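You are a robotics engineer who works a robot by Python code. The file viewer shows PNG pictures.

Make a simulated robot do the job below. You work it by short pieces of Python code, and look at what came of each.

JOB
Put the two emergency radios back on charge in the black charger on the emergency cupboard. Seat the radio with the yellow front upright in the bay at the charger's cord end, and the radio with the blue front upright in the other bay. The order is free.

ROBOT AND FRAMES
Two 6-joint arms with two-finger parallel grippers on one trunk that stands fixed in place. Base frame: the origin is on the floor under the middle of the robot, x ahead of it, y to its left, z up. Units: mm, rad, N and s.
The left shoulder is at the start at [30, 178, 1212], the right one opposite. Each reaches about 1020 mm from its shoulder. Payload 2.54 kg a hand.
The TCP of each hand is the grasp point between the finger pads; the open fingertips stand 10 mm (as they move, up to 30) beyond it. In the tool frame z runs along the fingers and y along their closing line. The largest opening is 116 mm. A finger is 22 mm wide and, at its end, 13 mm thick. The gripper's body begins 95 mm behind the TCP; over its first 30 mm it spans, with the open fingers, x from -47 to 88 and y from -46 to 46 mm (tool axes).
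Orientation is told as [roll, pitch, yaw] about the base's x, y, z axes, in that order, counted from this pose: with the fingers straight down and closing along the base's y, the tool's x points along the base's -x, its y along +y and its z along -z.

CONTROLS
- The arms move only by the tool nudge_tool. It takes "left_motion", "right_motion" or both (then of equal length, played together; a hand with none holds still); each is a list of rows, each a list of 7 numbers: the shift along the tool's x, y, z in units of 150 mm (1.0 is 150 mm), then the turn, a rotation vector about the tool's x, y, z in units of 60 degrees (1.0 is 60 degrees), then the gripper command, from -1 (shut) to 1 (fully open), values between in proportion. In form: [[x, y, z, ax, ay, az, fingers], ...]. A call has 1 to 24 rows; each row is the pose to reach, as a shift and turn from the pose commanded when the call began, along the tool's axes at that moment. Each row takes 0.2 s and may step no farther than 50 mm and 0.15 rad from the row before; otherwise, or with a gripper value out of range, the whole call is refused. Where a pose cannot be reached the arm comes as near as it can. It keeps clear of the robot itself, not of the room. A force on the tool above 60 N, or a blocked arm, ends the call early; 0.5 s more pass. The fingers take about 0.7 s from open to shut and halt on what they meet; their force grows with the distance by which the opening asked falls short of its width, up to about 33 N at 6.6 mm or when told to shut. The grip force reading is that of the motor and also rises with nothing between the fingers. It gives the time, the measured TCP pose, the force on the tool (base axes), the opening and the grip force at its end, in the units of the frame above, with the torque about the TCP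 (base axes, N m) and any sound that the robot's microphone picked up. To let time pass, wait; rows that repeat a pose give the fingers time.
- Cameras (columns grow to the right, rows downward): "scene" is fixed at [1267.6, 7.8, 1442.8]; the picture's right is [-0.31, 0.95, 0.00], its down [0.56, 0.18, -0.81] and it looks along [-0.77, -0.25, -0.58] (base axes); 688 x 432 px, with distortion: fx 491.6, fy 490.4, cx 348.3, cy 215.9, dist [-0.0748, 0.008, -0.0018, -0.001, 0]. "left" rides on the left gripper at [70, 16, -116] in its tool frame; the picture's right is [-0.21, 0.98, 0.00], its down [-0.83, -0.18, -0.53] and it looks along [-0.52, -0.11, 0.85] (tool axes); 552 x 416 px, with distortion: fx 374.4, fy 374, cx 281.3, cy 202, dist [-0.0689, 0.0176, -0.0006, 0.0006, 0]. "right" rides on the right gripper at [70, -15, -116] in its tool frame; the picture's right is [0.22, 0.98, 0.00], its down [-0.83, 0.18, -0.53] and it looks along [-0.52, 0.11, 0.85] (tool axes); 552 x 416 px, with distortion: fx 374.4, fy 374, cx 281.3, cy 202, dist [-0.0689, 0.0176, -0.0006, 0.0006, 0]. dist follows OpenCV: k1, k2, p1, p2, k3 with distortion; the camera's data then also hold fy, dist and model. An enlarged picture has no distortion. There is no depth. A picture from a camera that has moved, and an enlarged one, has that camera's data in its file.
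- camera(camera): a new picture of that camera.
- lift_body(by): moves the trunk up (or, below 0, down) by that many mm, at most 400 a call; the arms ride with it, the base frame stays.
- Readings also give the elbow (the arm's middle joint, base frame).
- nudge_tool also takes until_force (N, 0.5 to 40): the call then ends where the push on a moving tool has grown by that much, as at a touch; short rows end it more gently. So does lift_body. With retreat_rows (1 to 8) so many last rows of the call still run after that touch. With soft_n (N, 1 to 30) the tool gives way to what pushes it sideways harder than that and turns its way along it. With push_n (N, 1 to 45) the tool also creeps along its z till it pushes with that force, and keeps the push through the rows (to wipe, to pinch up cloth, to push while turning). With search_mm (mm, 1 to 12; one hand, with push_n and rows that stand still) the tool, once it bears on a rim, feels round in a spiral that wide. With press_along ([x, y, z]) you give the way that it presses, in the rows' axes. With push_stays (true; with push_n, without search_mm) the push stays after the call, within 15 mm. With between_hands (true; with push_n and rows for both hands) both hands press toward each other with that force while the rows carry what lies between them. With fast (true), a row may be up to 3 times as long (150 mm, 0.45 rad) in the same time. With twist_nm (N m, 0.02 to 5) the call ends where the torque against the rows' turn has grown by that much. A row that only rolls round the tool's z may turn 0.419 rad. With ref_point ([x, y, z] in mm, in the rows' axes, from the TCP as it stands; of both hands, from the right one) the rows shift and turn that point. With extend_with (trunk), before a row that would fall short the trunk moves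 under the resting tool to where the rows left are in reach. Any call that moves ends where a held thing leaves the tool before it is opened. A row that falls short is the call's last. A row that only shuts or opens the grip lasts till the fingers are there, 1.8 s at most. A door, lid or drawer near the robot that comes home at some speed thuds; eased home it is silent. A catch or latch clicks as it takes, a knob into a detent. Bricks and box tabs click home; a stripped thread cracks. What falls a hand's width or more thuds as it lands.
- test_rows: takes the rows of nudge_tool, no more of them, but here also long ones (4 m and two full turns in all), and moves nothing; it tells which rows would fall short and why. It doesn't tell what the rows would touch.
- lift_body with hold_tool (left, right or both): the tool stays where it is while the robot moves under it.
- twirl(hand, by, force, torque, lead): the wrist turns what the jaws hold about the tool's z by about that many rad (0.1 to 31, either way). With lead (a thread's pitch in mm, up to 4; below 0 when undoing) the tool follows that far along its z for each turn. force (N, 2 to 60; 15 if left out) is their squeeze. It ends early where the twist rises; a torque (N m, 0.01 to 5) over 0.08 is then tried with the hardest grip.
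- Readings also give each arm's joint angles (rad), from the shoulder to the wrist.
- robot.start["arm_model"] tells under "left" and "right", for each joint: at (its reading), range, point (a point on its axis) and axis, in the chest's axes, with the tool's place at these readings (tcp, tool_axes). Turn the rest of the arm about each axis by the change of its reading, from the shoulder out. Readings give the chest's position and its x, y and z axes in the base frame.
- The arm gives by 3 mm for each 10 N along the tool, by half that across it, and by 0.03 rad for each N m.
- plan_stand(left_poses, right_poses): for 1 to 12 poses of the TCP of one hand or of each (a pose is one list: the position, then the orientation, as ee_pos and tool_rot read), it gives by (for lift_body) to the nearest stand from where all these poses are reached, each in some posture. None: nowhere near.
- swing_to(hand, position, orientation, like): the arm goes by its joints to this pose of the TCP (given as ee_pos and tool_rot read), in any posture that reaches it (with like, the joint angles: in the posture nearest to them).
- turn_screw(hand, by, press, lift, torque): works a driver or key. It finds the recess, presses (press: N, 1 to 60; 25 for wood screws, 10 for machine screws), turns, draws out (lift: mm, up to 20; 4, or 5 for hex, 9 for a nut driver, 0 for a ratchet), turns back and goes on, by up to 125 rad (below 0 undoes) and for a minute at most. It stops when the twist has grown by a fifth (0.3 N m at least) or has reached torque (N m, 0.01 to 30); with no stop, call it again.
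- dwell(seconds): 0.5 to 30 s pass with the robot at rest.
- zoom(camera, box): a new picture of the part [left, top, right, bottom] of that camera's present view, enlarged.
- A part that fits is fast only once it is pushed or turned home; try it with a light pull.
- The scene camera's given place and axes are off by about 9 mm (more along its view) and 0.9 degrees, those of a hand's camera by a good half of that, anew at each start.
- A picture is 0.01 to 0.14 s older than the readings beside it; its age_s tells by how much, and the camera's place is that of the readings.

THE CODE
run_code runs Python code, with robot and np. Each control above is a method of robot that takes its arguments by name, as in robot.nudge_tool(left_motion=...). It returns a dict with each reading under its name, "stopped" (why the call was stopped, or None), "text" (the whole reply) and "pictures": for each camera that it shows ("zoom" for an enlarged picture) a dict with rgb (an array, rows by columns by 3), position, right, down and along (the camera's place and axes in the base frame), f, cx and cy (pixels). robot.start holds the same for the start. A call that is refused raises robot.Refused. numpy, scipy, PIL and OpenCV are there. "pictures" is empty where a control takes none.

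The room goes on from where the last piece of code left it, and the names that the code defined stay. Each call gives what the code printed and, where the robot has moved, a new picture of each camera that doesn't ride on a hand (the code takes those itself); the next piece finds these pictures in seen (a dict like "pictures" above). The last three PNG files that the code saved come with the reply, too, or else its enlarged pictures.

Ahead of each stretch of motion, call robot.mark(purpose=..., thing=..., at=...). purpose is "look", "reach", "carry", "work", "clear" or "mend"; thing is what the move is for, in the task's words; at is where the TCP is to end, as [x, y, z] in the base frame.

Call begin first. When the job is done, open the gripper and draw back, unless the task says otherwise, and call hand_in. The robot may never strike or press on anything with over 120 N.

Request:
begin()

```text
The code runs in /workdir/runs/start0.
time_s: 0.0
left_ee_pos: [579.8, 6.9, 1097.5]
left_tool_rot: [0.004, 0.003, 0.0]
left_force: [0.9, -0.2, 0.5]
left_ft_torque: [0.0, 0.0, -0.02]
left_finger_gap: 115.9
left_finger_force: 0.0
left_joint angles: [-0.302, 0.571, 0.0, 2.101, 0.0, 1.569, 0.302]
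left_elbow: [211.6, 120.7, 1506.9]
right_ee_pos: [404.3, -378.6, 1145.7]
right_tool_rot: [0.002, 0.001, 0.002]
right_force: [-0.8, -0.4, 0.4]
right_ft_torque: [0.02, 0.04, -0.01]
right_finger_gap: 115.8
right_finger_force: 0.0
right_joint angles: [0.492, 0.12, 0.0, 2.117, 0.0, 1.569, -0.492]
right_elbow: [64.0, -199.4, 1564.0]
trunk travel left (down, up): [-260.0, 280.0]
chest position: [3.5, -1.0, 1211.0]
chest axes: [[1.0, 0.0004, -0.0026], [-0.0004, 1.0, 0.001], [0.0026, -0.001, 1.0]]
at 0 s; pictures: scene
```

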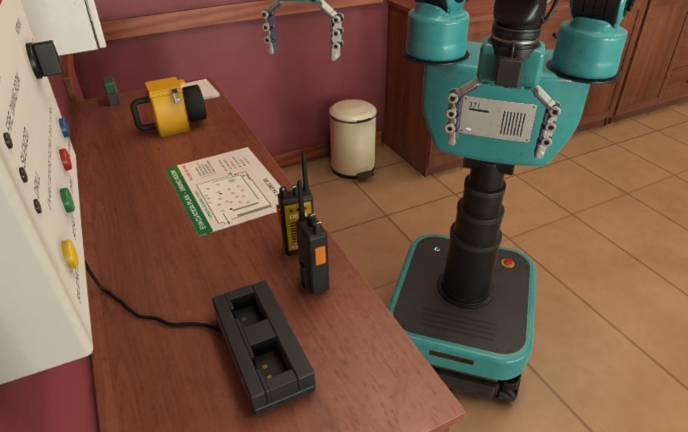

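```python
from PIL import Image
import cv2, json
print(robot.start.keys())
print(robot.start['arm_model'])
def save(p,name):
    Image.fromarray(np.asarray(p['rgb']).astype('uint8')).save(name)
z1=robot.zoom(camera='scene',box=[250,140,360,305])['pictures']['zoom']
z2=robot.zoom(camera='scene',box=[190,270,340,425])['pictures']['zoom']
print({k:v for k,v in z1.items() if k!='rgb'},z1['rgb'].shape)
print({k:v for k,v in z2.items() if k!='rgb'},z2['rgb'].shape)
L0=robot.camera(camera='left')['pictures']['left']
print({k:v for k,v in L0.items() if k!='rgb'})
save(z1,'z1.png');save(z2,'z2.png');save(L0,'L0.png')
```

```text
dict_keys(['stopped', 'text', 'time_s', 'left_ee_pos', 'left_tool_rot', 'left_force', 'left_ft_torque', 'left_finger_gap', 'left_finger_force', 'left_joint angles', 'left_elbow', 'right_ee_pos', 'right_tool_rot', 'right_force', 'right_ft_torque', 'right_finger_gap', 'right_finger_force', 'right_joint angles', 'right_elbow', 'trunk travel left (down, up)', 'chest position', 'chest axes', 'pictures', 'arm_model'])
{'left': {'at': [-0.30142, 0.5716, 0.0, 2.10068, -0.00052, 1.56923, 0.30177], 'range': [[-2.25147, 2.25147], [-0.90757, 1.46608], [0.0, 0.0], [0.48869, 2.9147], [-2.86234, 2.86234], [-2.00713, 2.00713], [-3.00197, 3.00197]], 'point': [[27.2, 179.2, -162.5], [26.8, 179.3, 1.2], [81.4, 162.4, 90.6], [208.7, 122.8, 299.2], [478.0, 39.1, 135.0], [573.5, 9.4, 135.2], [573.8, 9.3, 70.2]], 'axis': [[-0.0026, 0.001, 1.0], [0.0, 0.0, 0.0], [0.0, 0.0, 0.0], [0.0, 0.0, 0.0], [-0.9549, 0.2968, -0.0028], [0.2968, 0.9549, 0.0003], [-0.0044, 0.001, 1.0]], 'slides': [False, False, False, False, False, False, False], 'tcp': [574.6, 9.2, -109.8], 'tool_axes': [[-1.0, -0.0004, -0.0044], [-0.0004, 1.0, -0.001], [0.0044, -0.001, -1.0]]}, 'right': {'at': [0.49201, 0.11956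, 0.0, 2.11726, 0.0007, 1.56923, -0.49236], 'range': [[-2.25147, 2.25147], [-0.90757, 1.46608], [0.0, 0.0], [0.48869, 2.9147], [-2.86234, 2.86234], [-2.00713, 2.00713], [-3.00197, 3.00197]], 'point': [[27.2, -177.1, -162.2], [26.8, -176.9, 1.6], [37.7, -182.8, 106.9], [63.0, -196.5, 352.8], [309.3, -328.4, 183.9], [397.4, -375.7, 184.2], [397.7, -375.8, 119.2]], 'axis': [[0.0026, -0.001, -1.0], [0.0, 0.0, 0.0], [0.0, 0.0, 0.0], [0.0, 0.0, 0.0], [0.8814, -0.4724, 0.0028], [0.4724, 0.8814, 0.0011], [0.0043, -0.0011, -1.0]], 'slides': [False, False, False, False, False, False, False], 'tcp': [398.5, -375.9, -60.8], 'tool_axes': [[-1.0, -0.0004, -0.0043], [-0.0004, 1.0, -0.0011], [0.0043, -0.0011, -1.0]]}}
{'position': array([1267.6,    7.8, 1442.8]), 'right': array([-0.3139,  0.9495,  0.    ]), 'down': array([ 0.5554,  0.1836, -0.8111]), 'along': array([-0.7701, -0.2546, -0.5849]), 'f': 1281.0, 'cx': 457.4, 'cy': 198.9, 'age_s': 0.084} (433, 688, 3)
{'position': array([1267.6,    7.8, 1442.8]), 'right': array([-0.3139,  0.9495,  0.    ]), 'down': array([ 0.5554,  0.1836, -0.8111]), 'along': array([-0.7701, -0.2546, -0.5849]), 'f': 1327.4, 'cx': 573.5, 'cy': -146.7, 'age_s': 0.084} (433, 688, 3)
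{'position': array([ 510.9,   21.1, 1213.2]), 'right': array([2.139e-01, 9.769e-01, 8.000e-04]), 'down': array([ 0.8265, -0.1814,  0.5329]), 'along': array([ 0.5208, -0.1133, -0.8462]), 'f': 374.4, 'cx': 281.3, 'cy': 202.0, 'fy': 374.0, 'dist': array([-0.0689,  0.0176, -0.0006,  0.0006,  0.    ]), 'model': 'radial', 'age_s': 0.032}
at 0 s; pictures: z1.png, z2.png, L0.png
```

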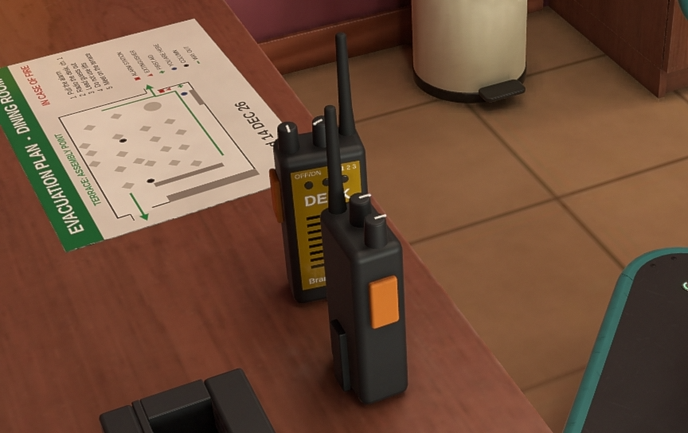

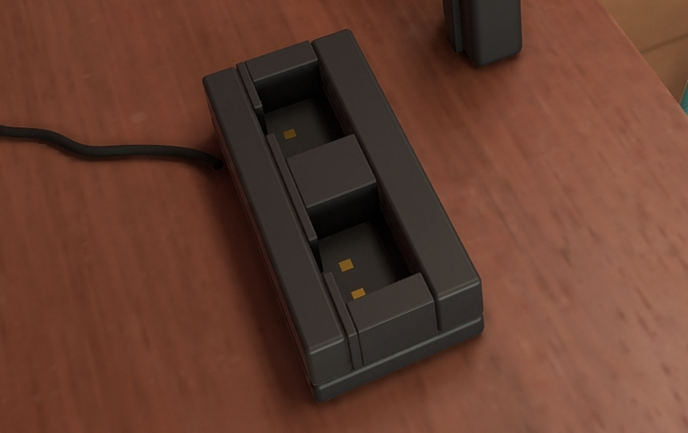

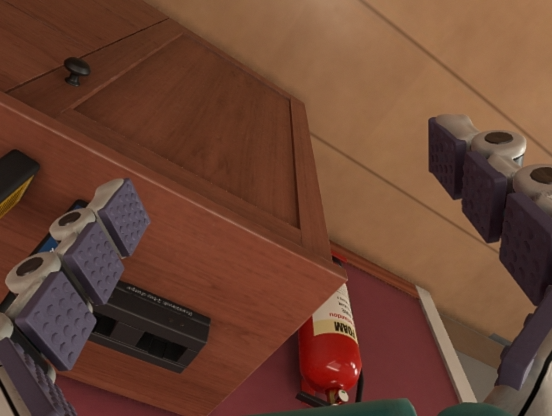

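```python
R0=robot.camera(camera='right')['pictures']['right']
S0=robot.camera(camera='scene')['pictures']['scene']
print({k:v for k,v in R0.items() if k!='rgb'})
print({k:v for k,v in S0.items() if k!='rgb'})
def up(p,name,s=2):
    im=Image.fromarray(np.asarray(p['rgb']).astype('uint8'))
    im.resize((im.width*s,im.height*s),Image.LANCZOS).save(name)
up(R0,'R0.png');up(S0,'S0.png');up(L0,'L0.png')
```

```text
{'position': array([ 334.3, -393.4, 1260.9]), 'right': array([-0.2148,  0.9766,  0.0011]), 'down': array([0.8261, 0.1811, 0.5335]), 'along': array([ 0.5209,  0.1154, -0.8458]), 'f': 374.4, 'cx': 281.3, 'cy': 202.0, 'fy': 374.0, 'dist': array([-0.0689,  0.0176, -0.0006,  0.0006,  0.    ]), 'model': 'radial', 'age_s': 0.038}
{'position': array([1267.6,    7.8, 1442.8]), 'right': array([-0.3139,  0.9495,  0.    ]), 'down': array([ 0.5554,  0.1836, -0.8111]), 'along': array([-0.7701, -0.2546, -0.5849]), 'f': 491.6, 'cx': 348.3, 'cy': 215.9, 'fy': 490.4, 'dist': array([-0.0748,  0.008 , -0.0018, -0.001 ,  0.    ]), 'model': 'radial', 'age_s': 0.084}
at 0 s; pictures: R0.png, S0.png, L0.png
```

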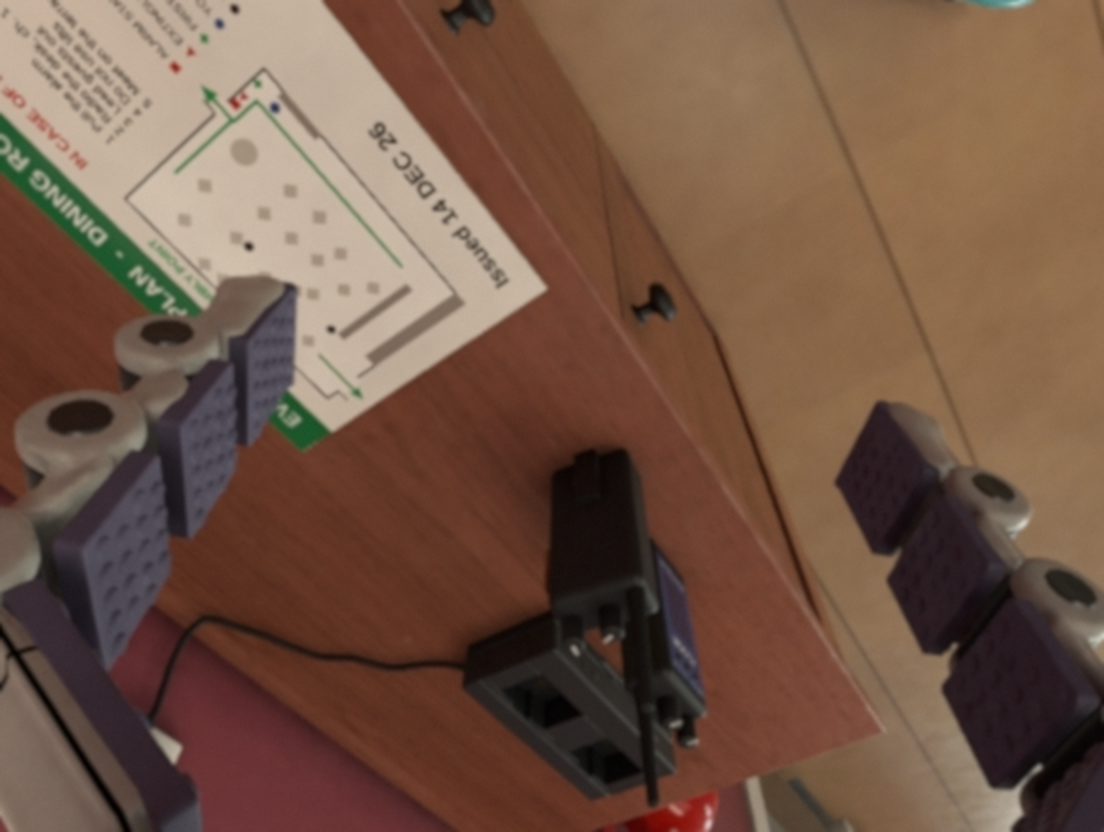

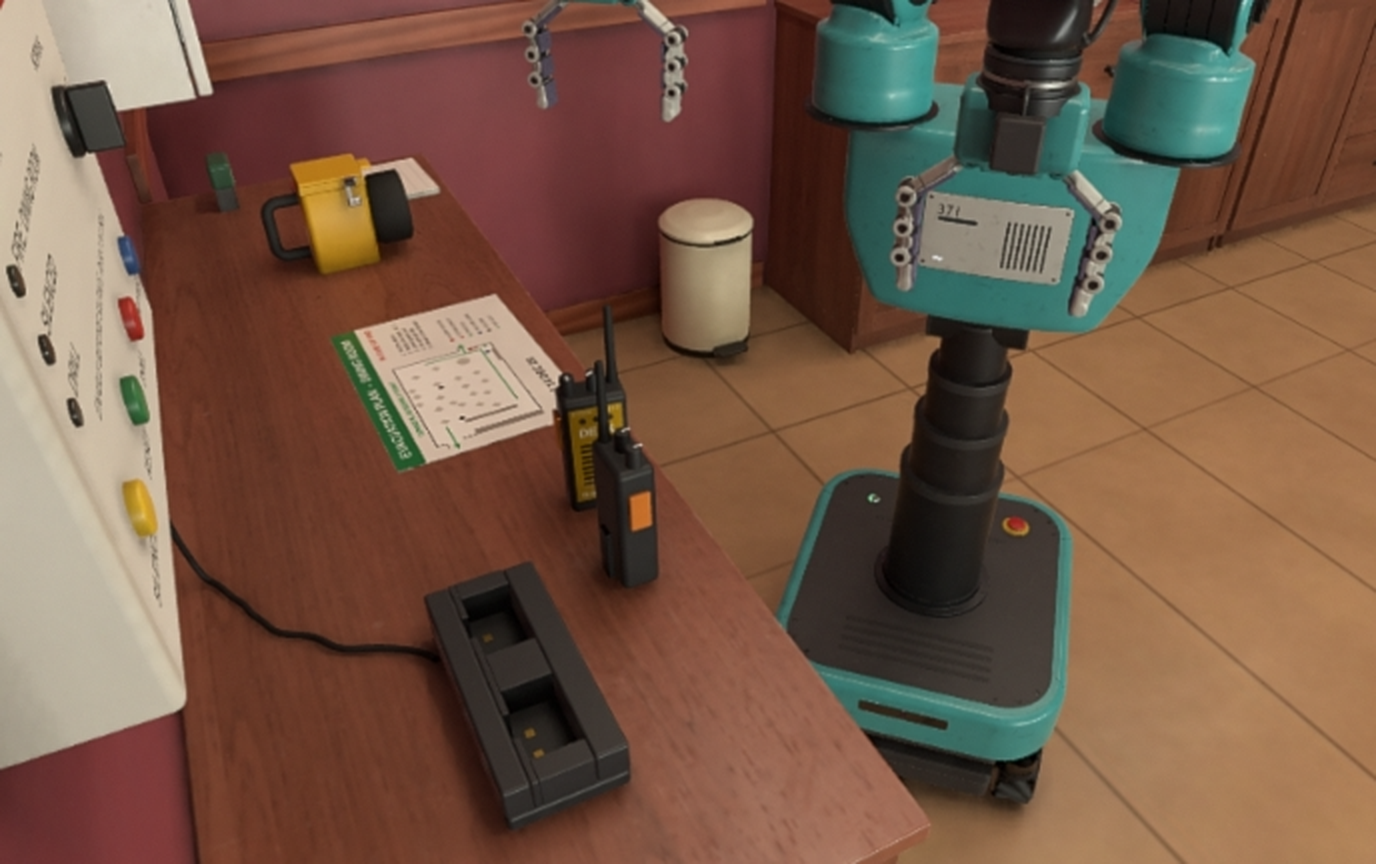

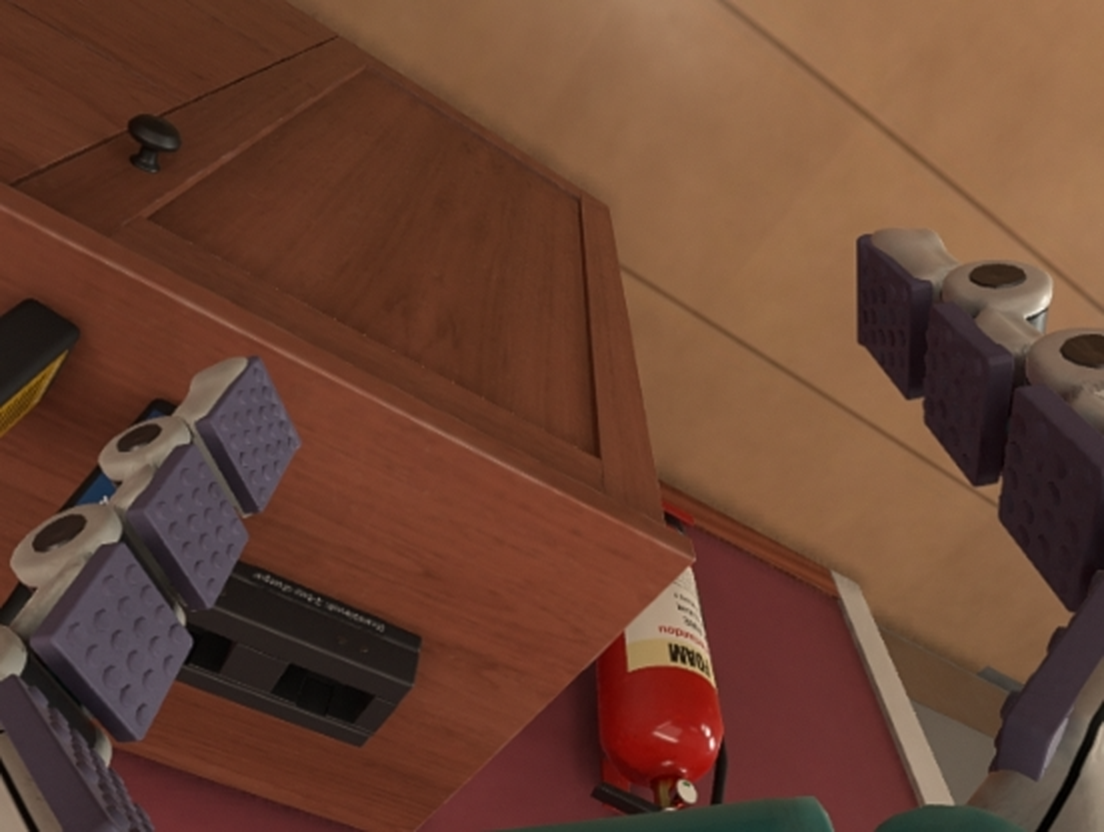

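```python
def Z(cam,box):
    return robot.zoom(camera=cam,box=box)['pictures']['zoom']
zr=Z('right',[225,215,385,410])
zl=Z('left',[70,270,220,385])
print({k:v for k,v in zr.items() if k!='rgb'},zr['rgb'].shape)
up(zr,'a.png');up(zl,'b.png');up(z2,'c.png')
```

```text
{'position': array([ 334.3, -393.4, 1260.9]), 'right': array([-0.2148,  0.9766,  0.0011]), 'down': array([0.8261, 0.1811, 0.5335]), 'along': array([ 0.5209,  0.1154, -0.8458]), 'f': 778.3, 'cx': 225.3, 'cy': -27.1, 'age_s': 0.038} (417, 552, 3)
at 0 s; pictures: a.png, b.png, c.png
```

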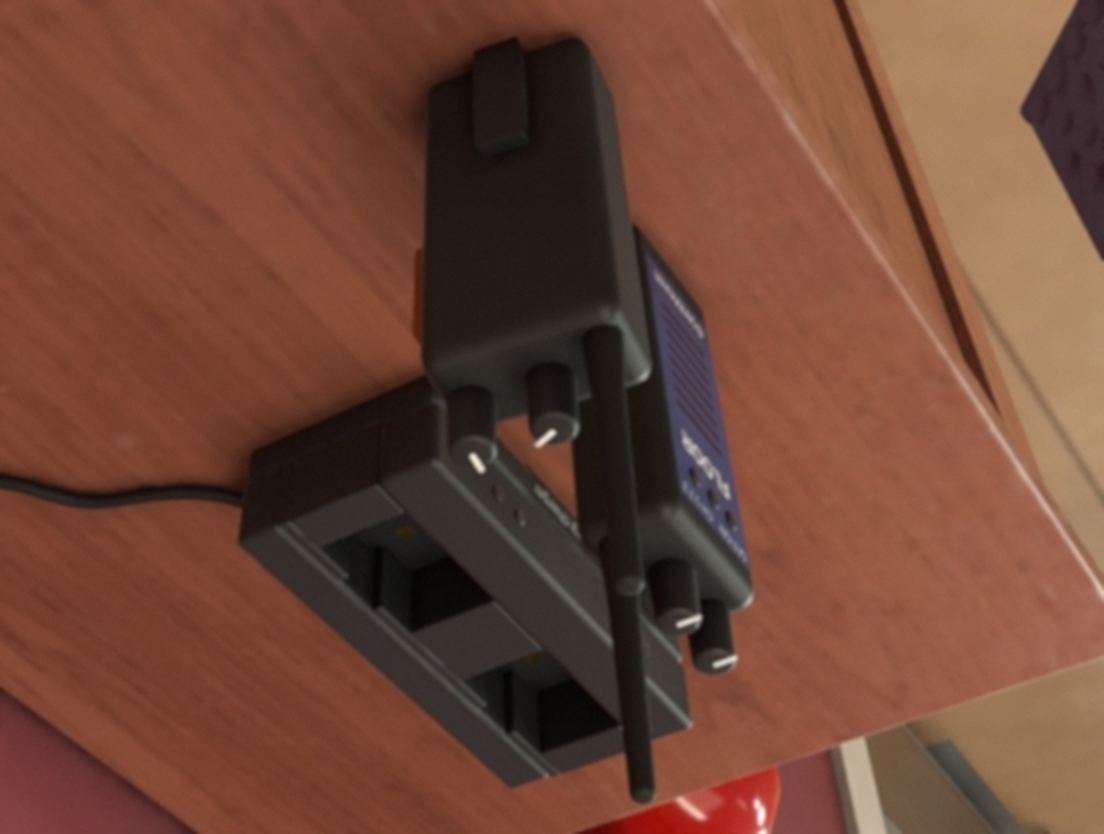

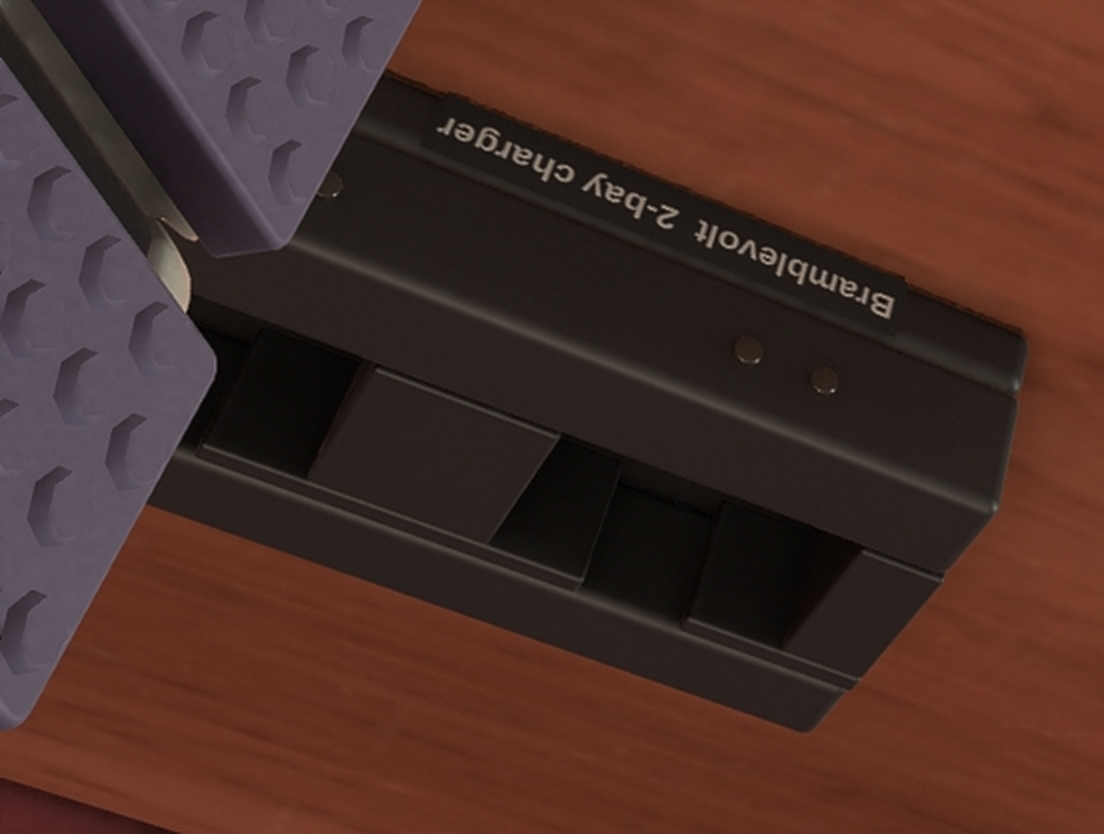

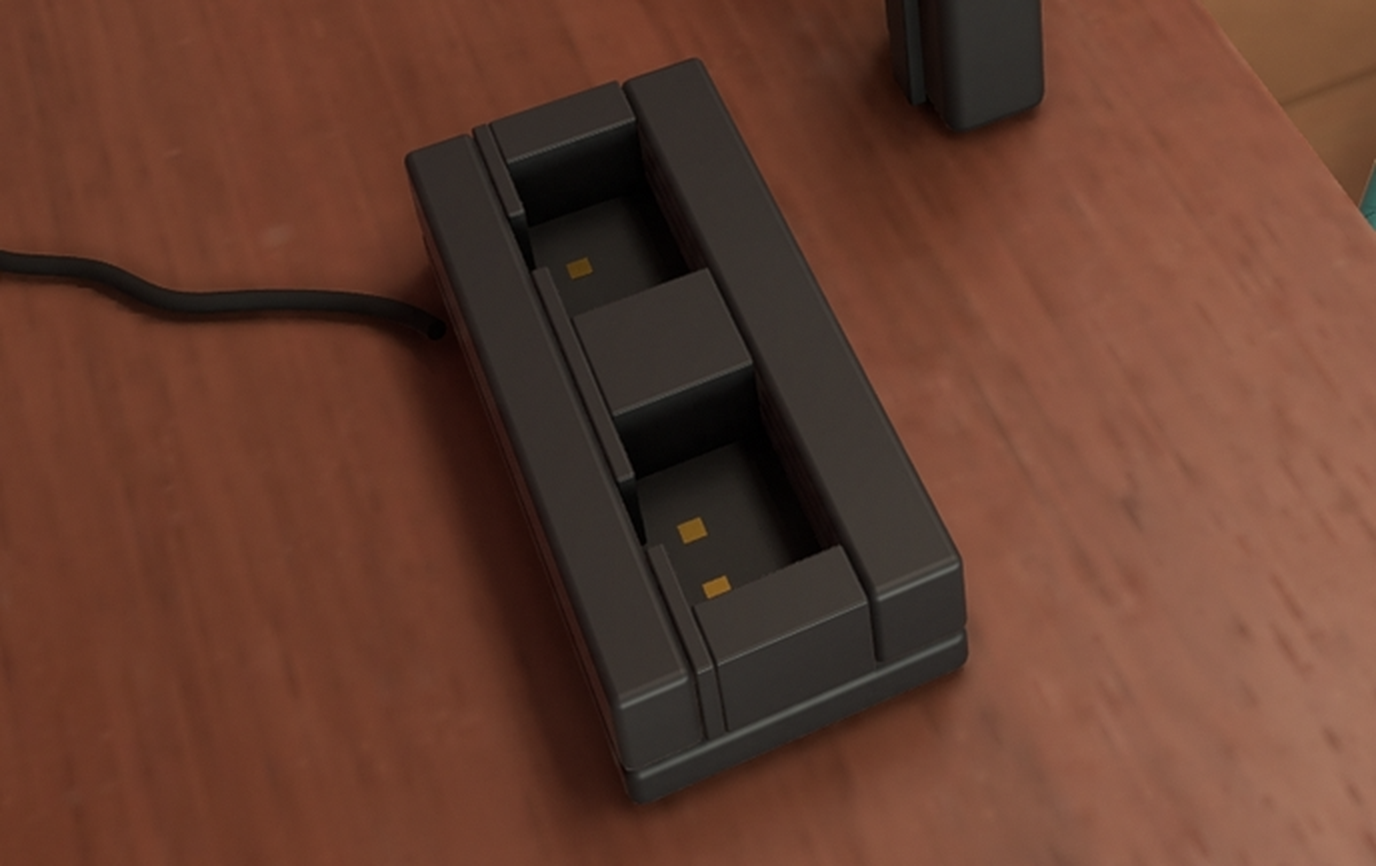

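```python
from scipy.spatial.transform import Rotation as Rot
from scipy.optimize import least_squares
np.set_printoptions(precision=2,suppress=True,linewidth=160)
def norm_xy(p,uv,s=2):
    u=(uv[0]+.5)/s-.5; v=(uv[1]+.5)/s-.5
    K=np.array([[p['f'],0,p['cx']],[0,p.get('fy',p['f']),p['cy']],[0,0,1.]])
    d=np.array(p['dist'],float) if 'dist' in p else np.zeros(5)
    return cv2.undistortPoints(np.array([[[u,v]]],float),K,d)[0,0]
def camR(p):
    M=np.array([p['right'],p['down'],p['along']],float).T
    U,_,Vt=np.linalg.svd(M); return U@Vt
def ray(p,uv,s=2):
    x,y=norm_xy(p,uv,s); d=camR(p)@np.array([x,y,1.]); return np.array(p['position'],float),d/np.linalg.norm(d)
def tri(rays):
    A=np.zeros((3,3));b=np.zeros(3)
    for o,d in rays:
        P=np.eye(3)-np.outer(d,d);A+=P;b+=P@o
    X=np.linalg.solve(A,b)
    return X,[round(float(np.linalg.norm(np.cross(X-o,d))),1) for o,d in rays]
obs={
'A':[(z2,(405,155),2),(zr,(240,541),2)],
'B':[(z2,(699,57),2),(zr,(441,459),2)],
'C':[(z2,(962,560),2),(zr,(692,724),2),(zl,(998,508),2)],
'D':[(z2,(617,703),2),(zr,(512,786),2),(zl,(808,732),2)],
'm_bc':[(z2,(573,317),2),(zr,(411,632),2),(zl,(308,476),2)],
'm_fc':[(z2,(708,268),2),(zr,(495,601),2),(zl,(374,367),2)],
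'm_ff':[(z2,(753,364),2),(zr,(538,648),2),(zl,(559,434),2)],
'm_bf':[(z2,(613,415),2),(zr,(455,679),2),(zl,(490,543),2)],
'corner':[(S0,(929,826),2),(R0,(884,729),2),(L0,(693,558),2)],
'paper':[(S0,(398,471),2),(R0,(304,451),2)],
'Yant':[(z1,(341,35),1),(zr,(628,584),2)],
'Bant':[(z1,(330,108),1),(zr,(643,795),2)],
'Yk1':[(z1,(288,127),1),(zr,(475,452),2)],
'Yk2':[(z1,(321,121),1),(zr,(555,428),2)],
'Bk1':[(z1,(375,219),1),(zr,(714,660),2)],
'Bk2':[(z1,(360,198),1),(zr,(680,622),2)],
}
for k,v in obs.items(): print(k,*tri([ray(*o) for o in v]))
```

```text
A [ 823.09 -362.9   897.69] [1.1, 1.1]
B [ 762.06 -300.89  899.29] [1.6, 1.6]
C [ 900.5  -165.14  896.23] [3.8, 3.5, 0.5]
D [ 960.99 -226.43  895.65] [3.1, 2.5, 0.9]
m_bc [ 862.27 -289.87  897.66] [2.4, 2.7, 0.5]
m_fc [ 835.9  -263.15  898.38] [2.5, 2.7, 0.3]
m_ff [ 861.83 -238.84  897.22] [3.6, 3.8, 0.4]
m_bf [ 888.53 -265.5   897.22] [3.4, 4.0, 1.0]
corner [870.59  33.33 850.15] [6.4, 4.0, 2.6]
paper [ 653.21 -499.01  860.97] [0.2, 0.2]
Yant [ 609.85 -290.7  1052.82] [3.3, 3.3]
Bant [ 690.2  -264.15 1051.02] [3.0, 3.0]
Yk1 [ 640.77 -317.09  997.54] [2.5, 2.5]
Yk2 [ 627.88 -299.6   997.67] [2.5, 2.5]
Bk1 [ 714.23 -229.6   995.48] [3.6, 3.6]
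Bk2 [ 698.3  -244.98  996.34] [3.2, 3.2]
at 0 s; pictures: none, as the robot has not moved
```

```python
zs_b=Z('scene',[270,205,360,300])
zs_y=Z('scene',[255,165,345,260])
zs_c=Z('scene',[205,335,325,420])
up(zs_b,'a.png');up(zs_y,'b.png');up(zs_c,'c.png')
```

```text
at 0 s; pictures: a.png, b.png, c.png
```

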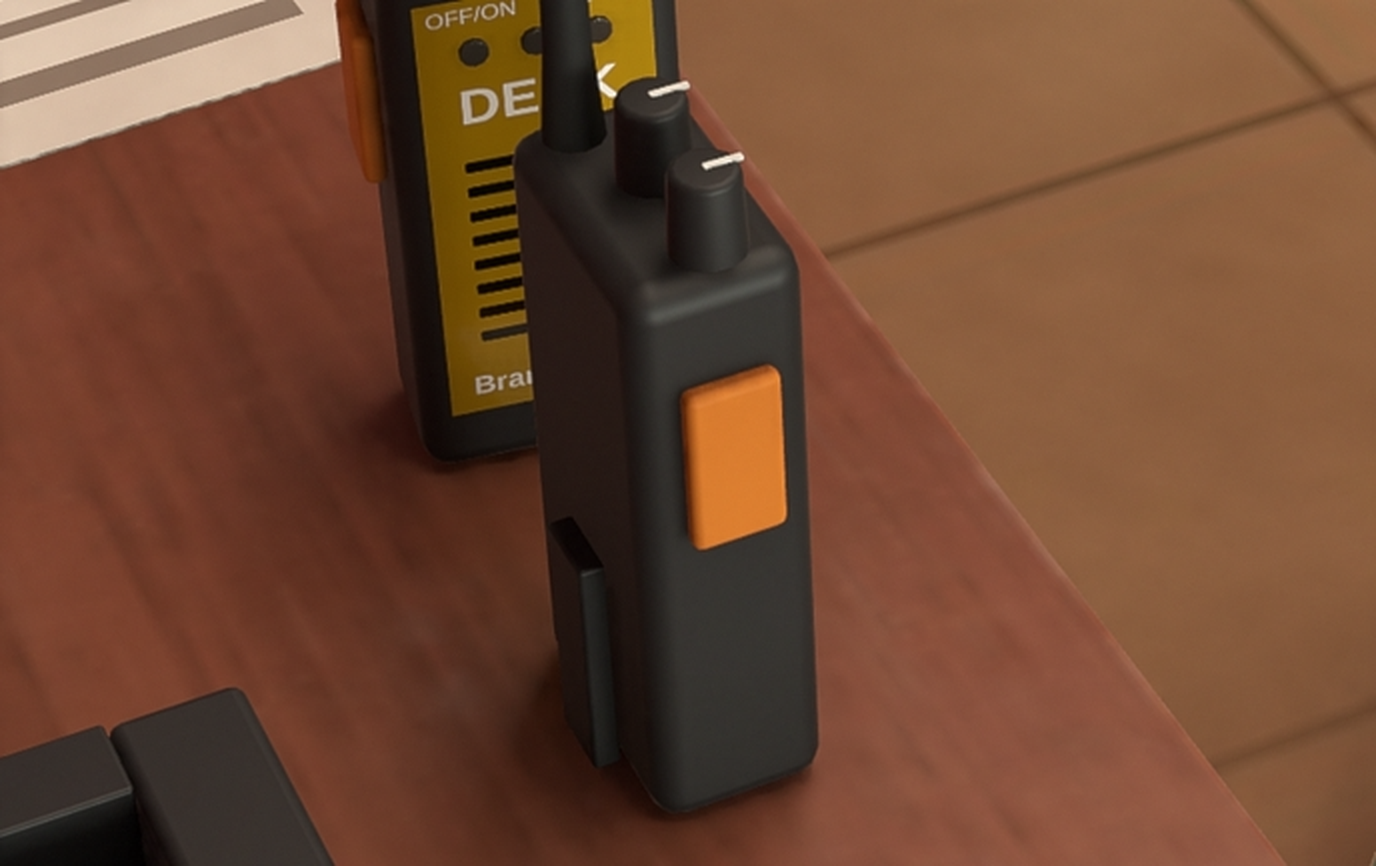

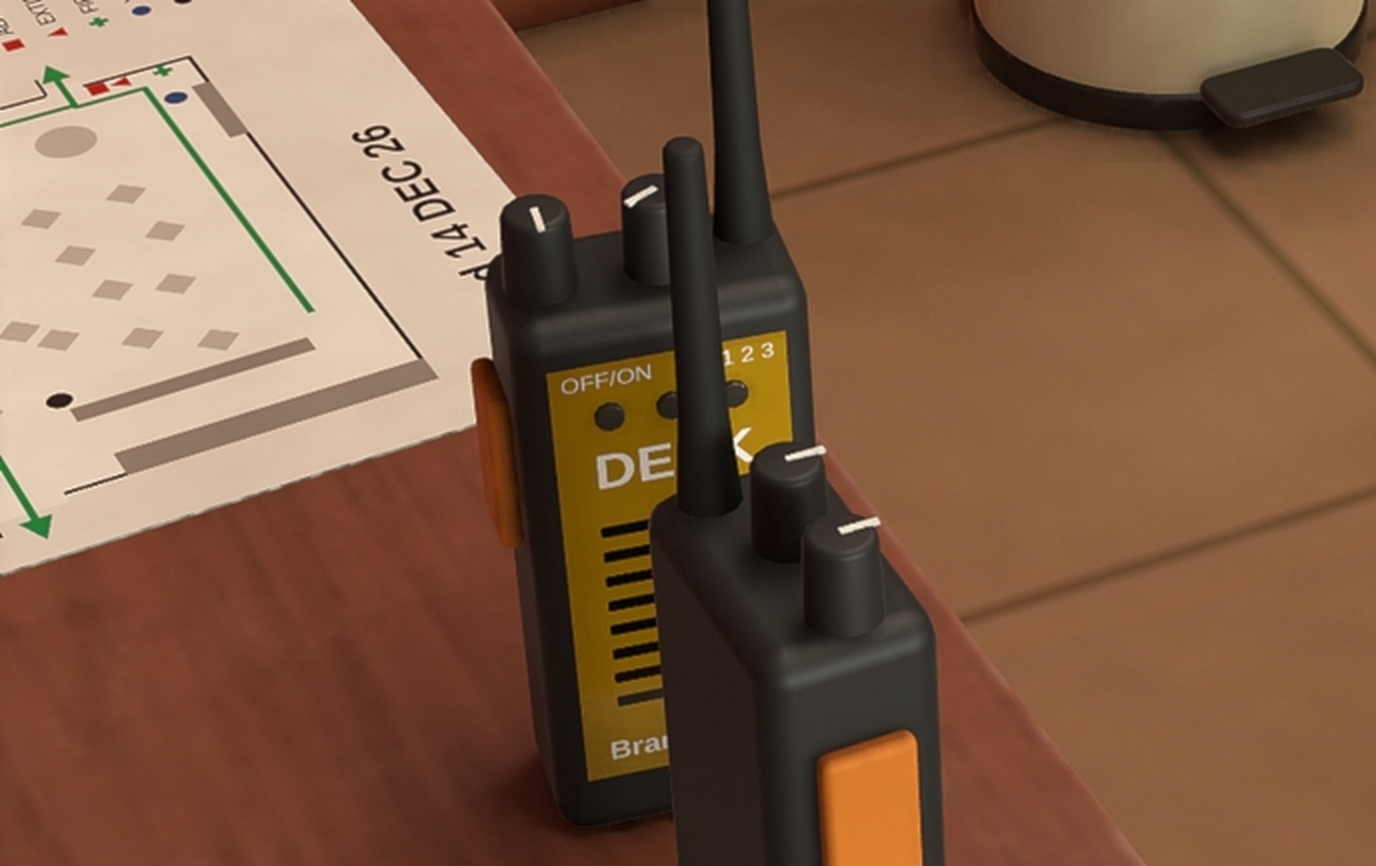

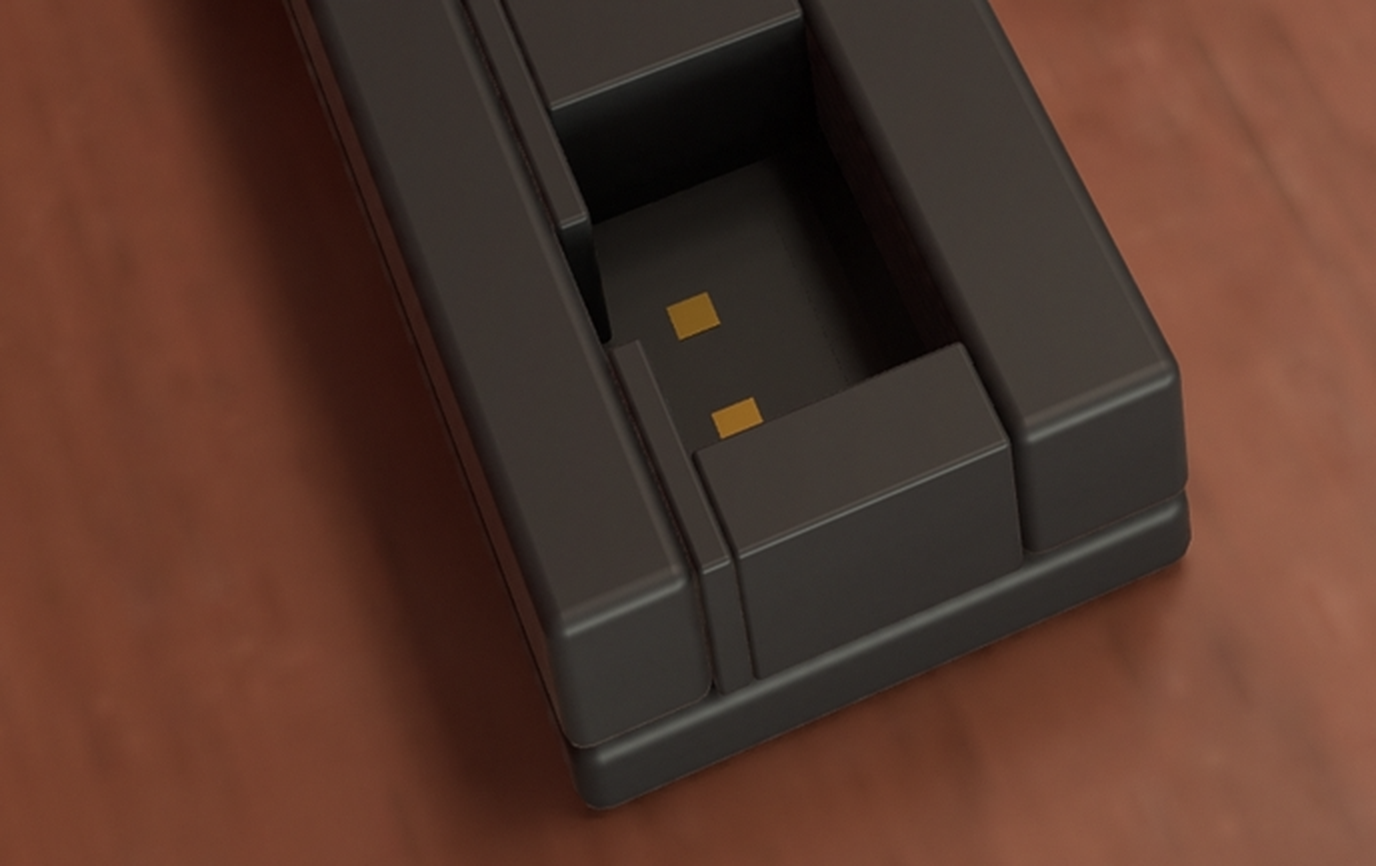

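```python
zs_gl=Z('scene',[435,55,575,165])
zs_gr=Z('scene',[250,0,355,70])
zs_p=Z('scene',[160,140,300,240])
up(zs_gl,'a.png');up(zs_gr,'b.png');up(zs_p,'c.png')
```

```text
at 0 s; pictures: a.png, b.png, c.png
```

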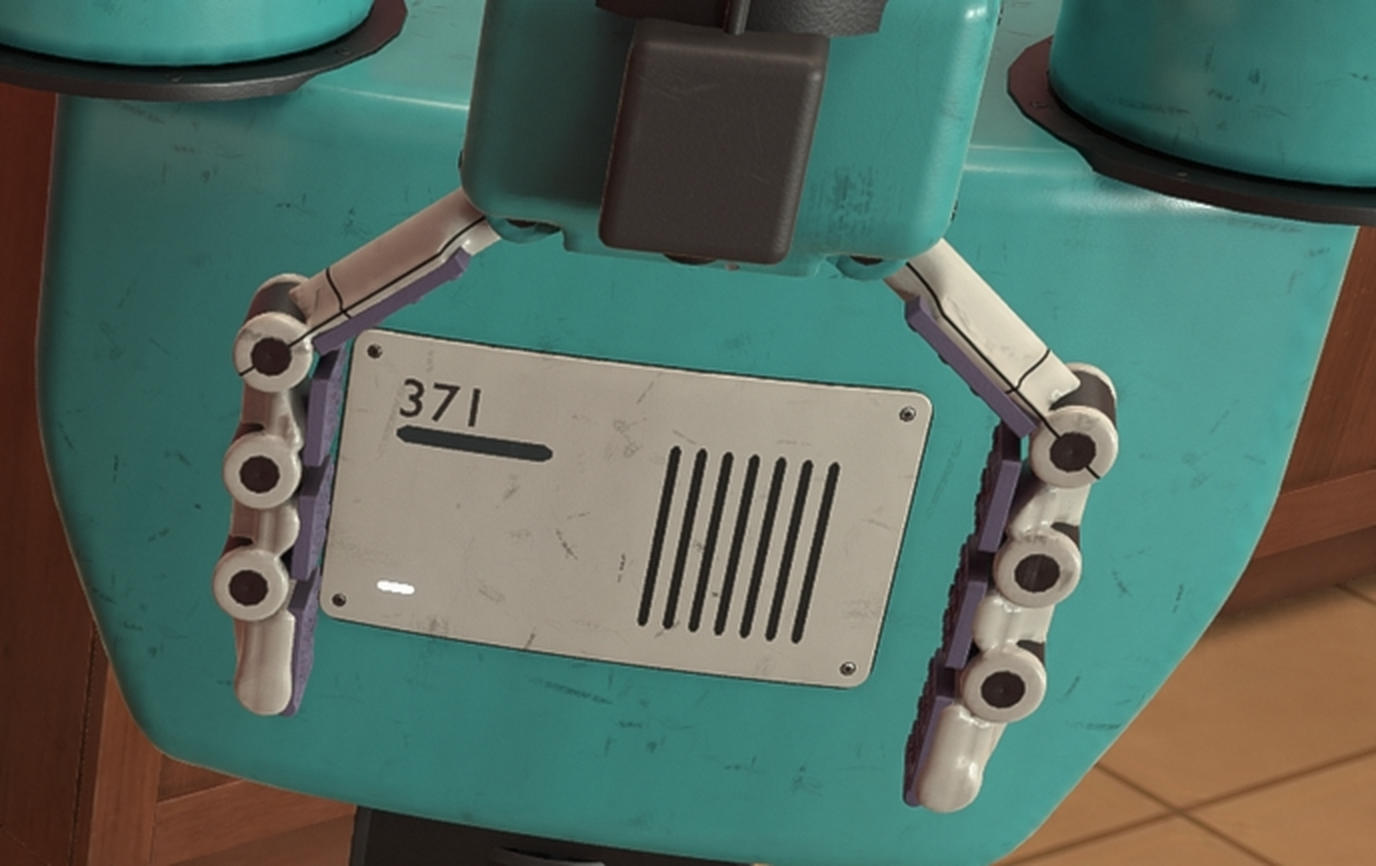

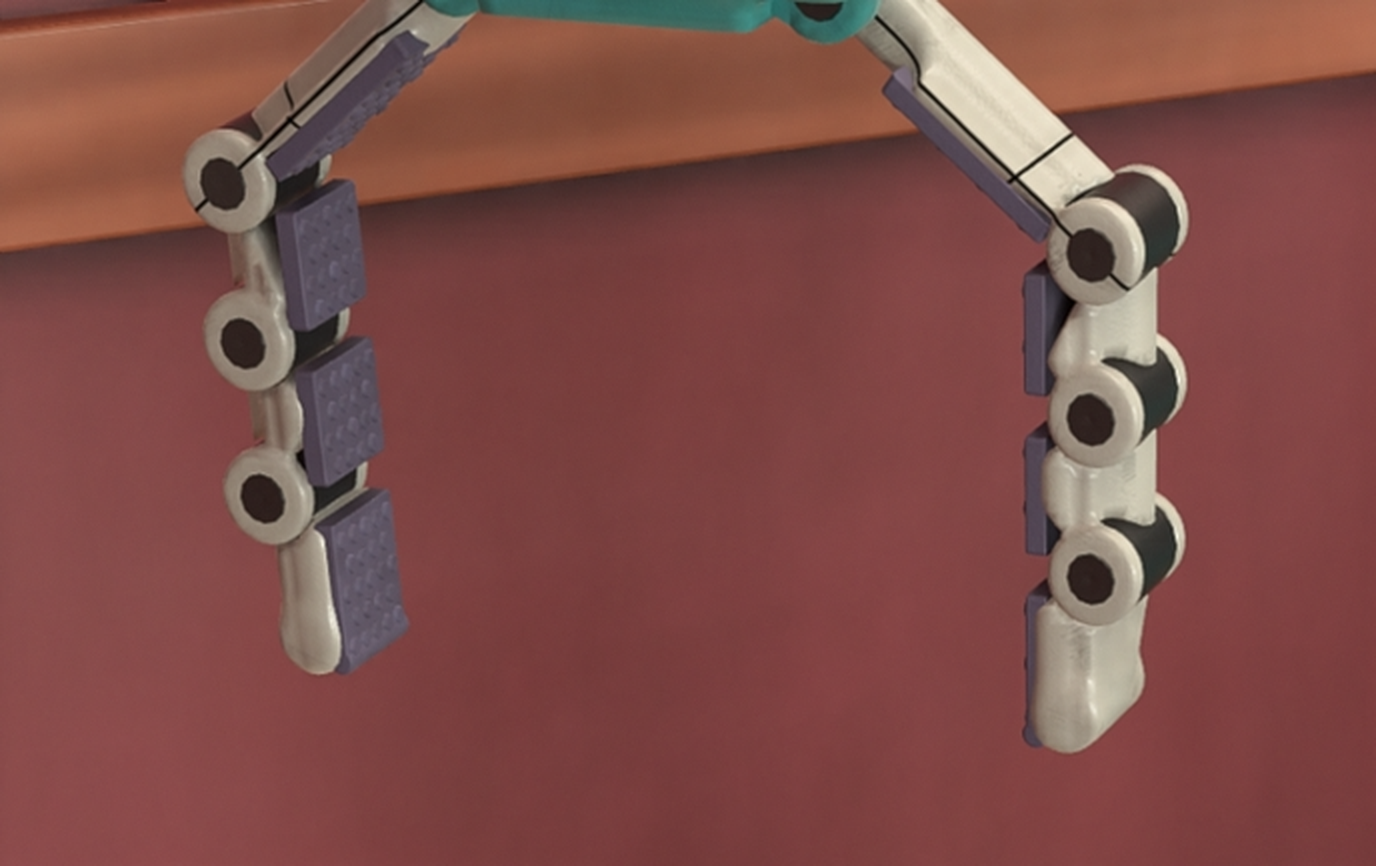

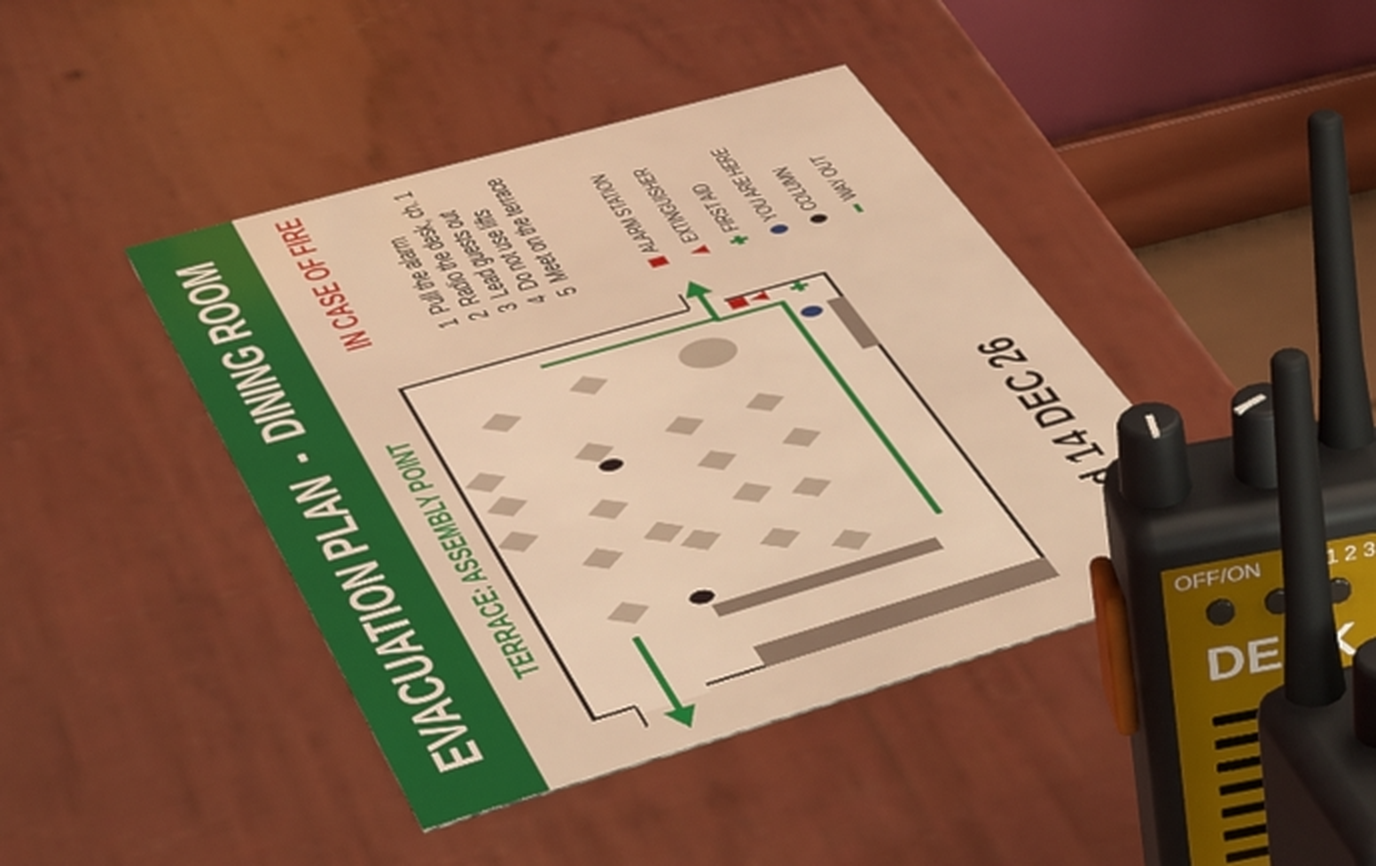

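```python
zr_p=Z('right',[0,0,290,235])
zr_f=Z('right',[400,190,552,400])
zl_f=Z('left',[0,130,200,310])
up(zr_p,'a.png');up(zr_f,'b.png');up(zl_f,'c.png')
```

```text
at 0 s; pictures: a.png, b.png, c.png
```

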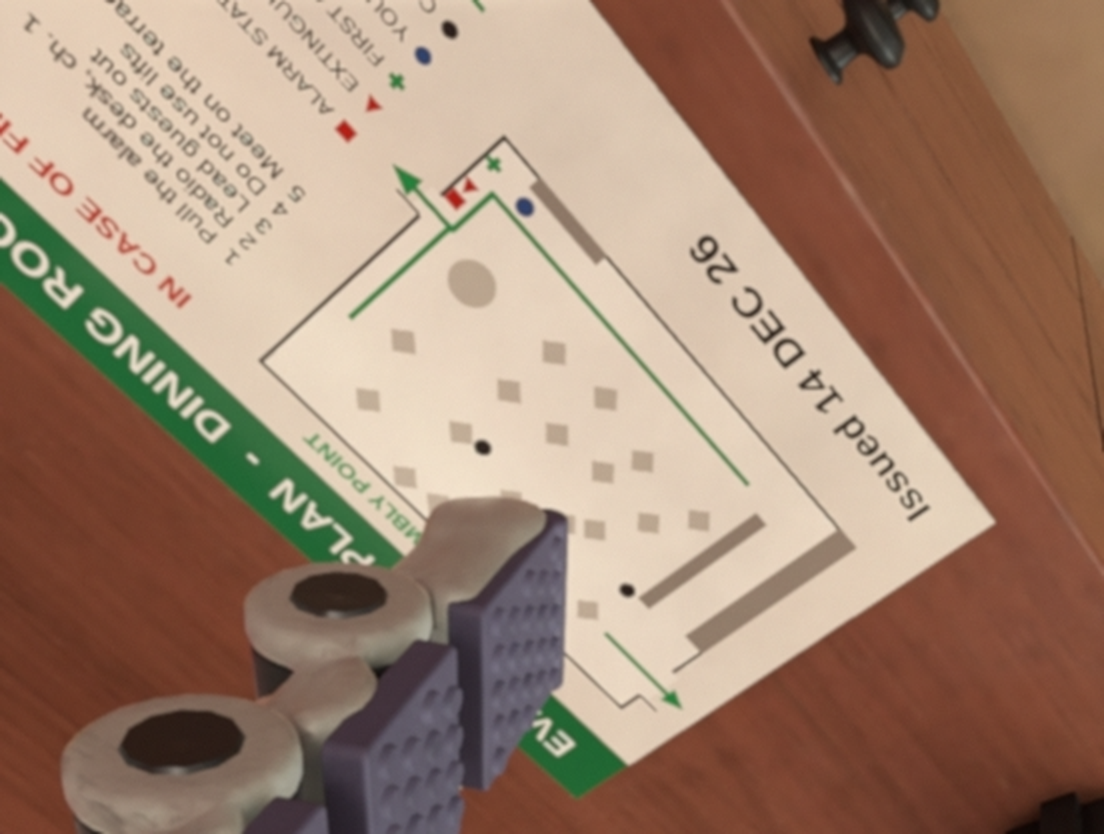

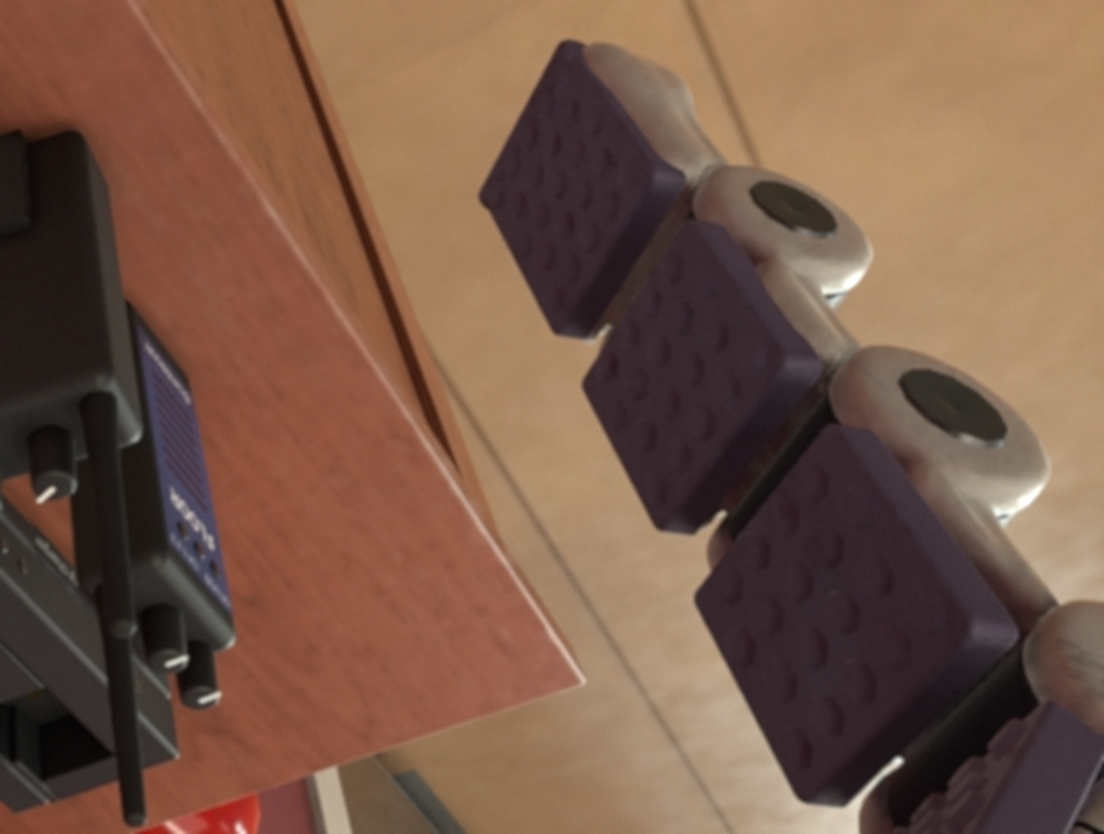

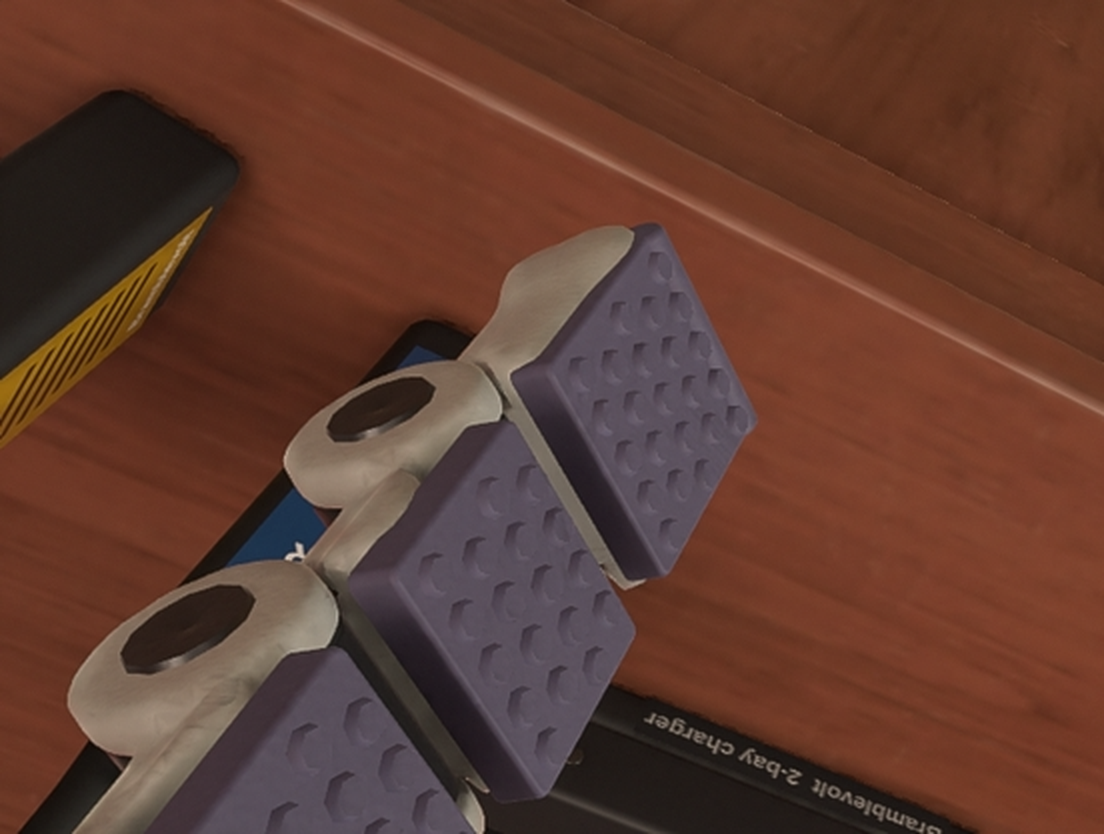

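```python
zl_g=Z('left',[330,100,552,300])
zs_k=Z('scene',[400,360,520,432])
zs_d=Z('scene',[195,272,310,355])
up(zl_g,'a.png');up(zs_k,'b.png');up(zs_d,'c.png')
```

```text
at 0 s; pictures: a.png, b.png, c.png
```

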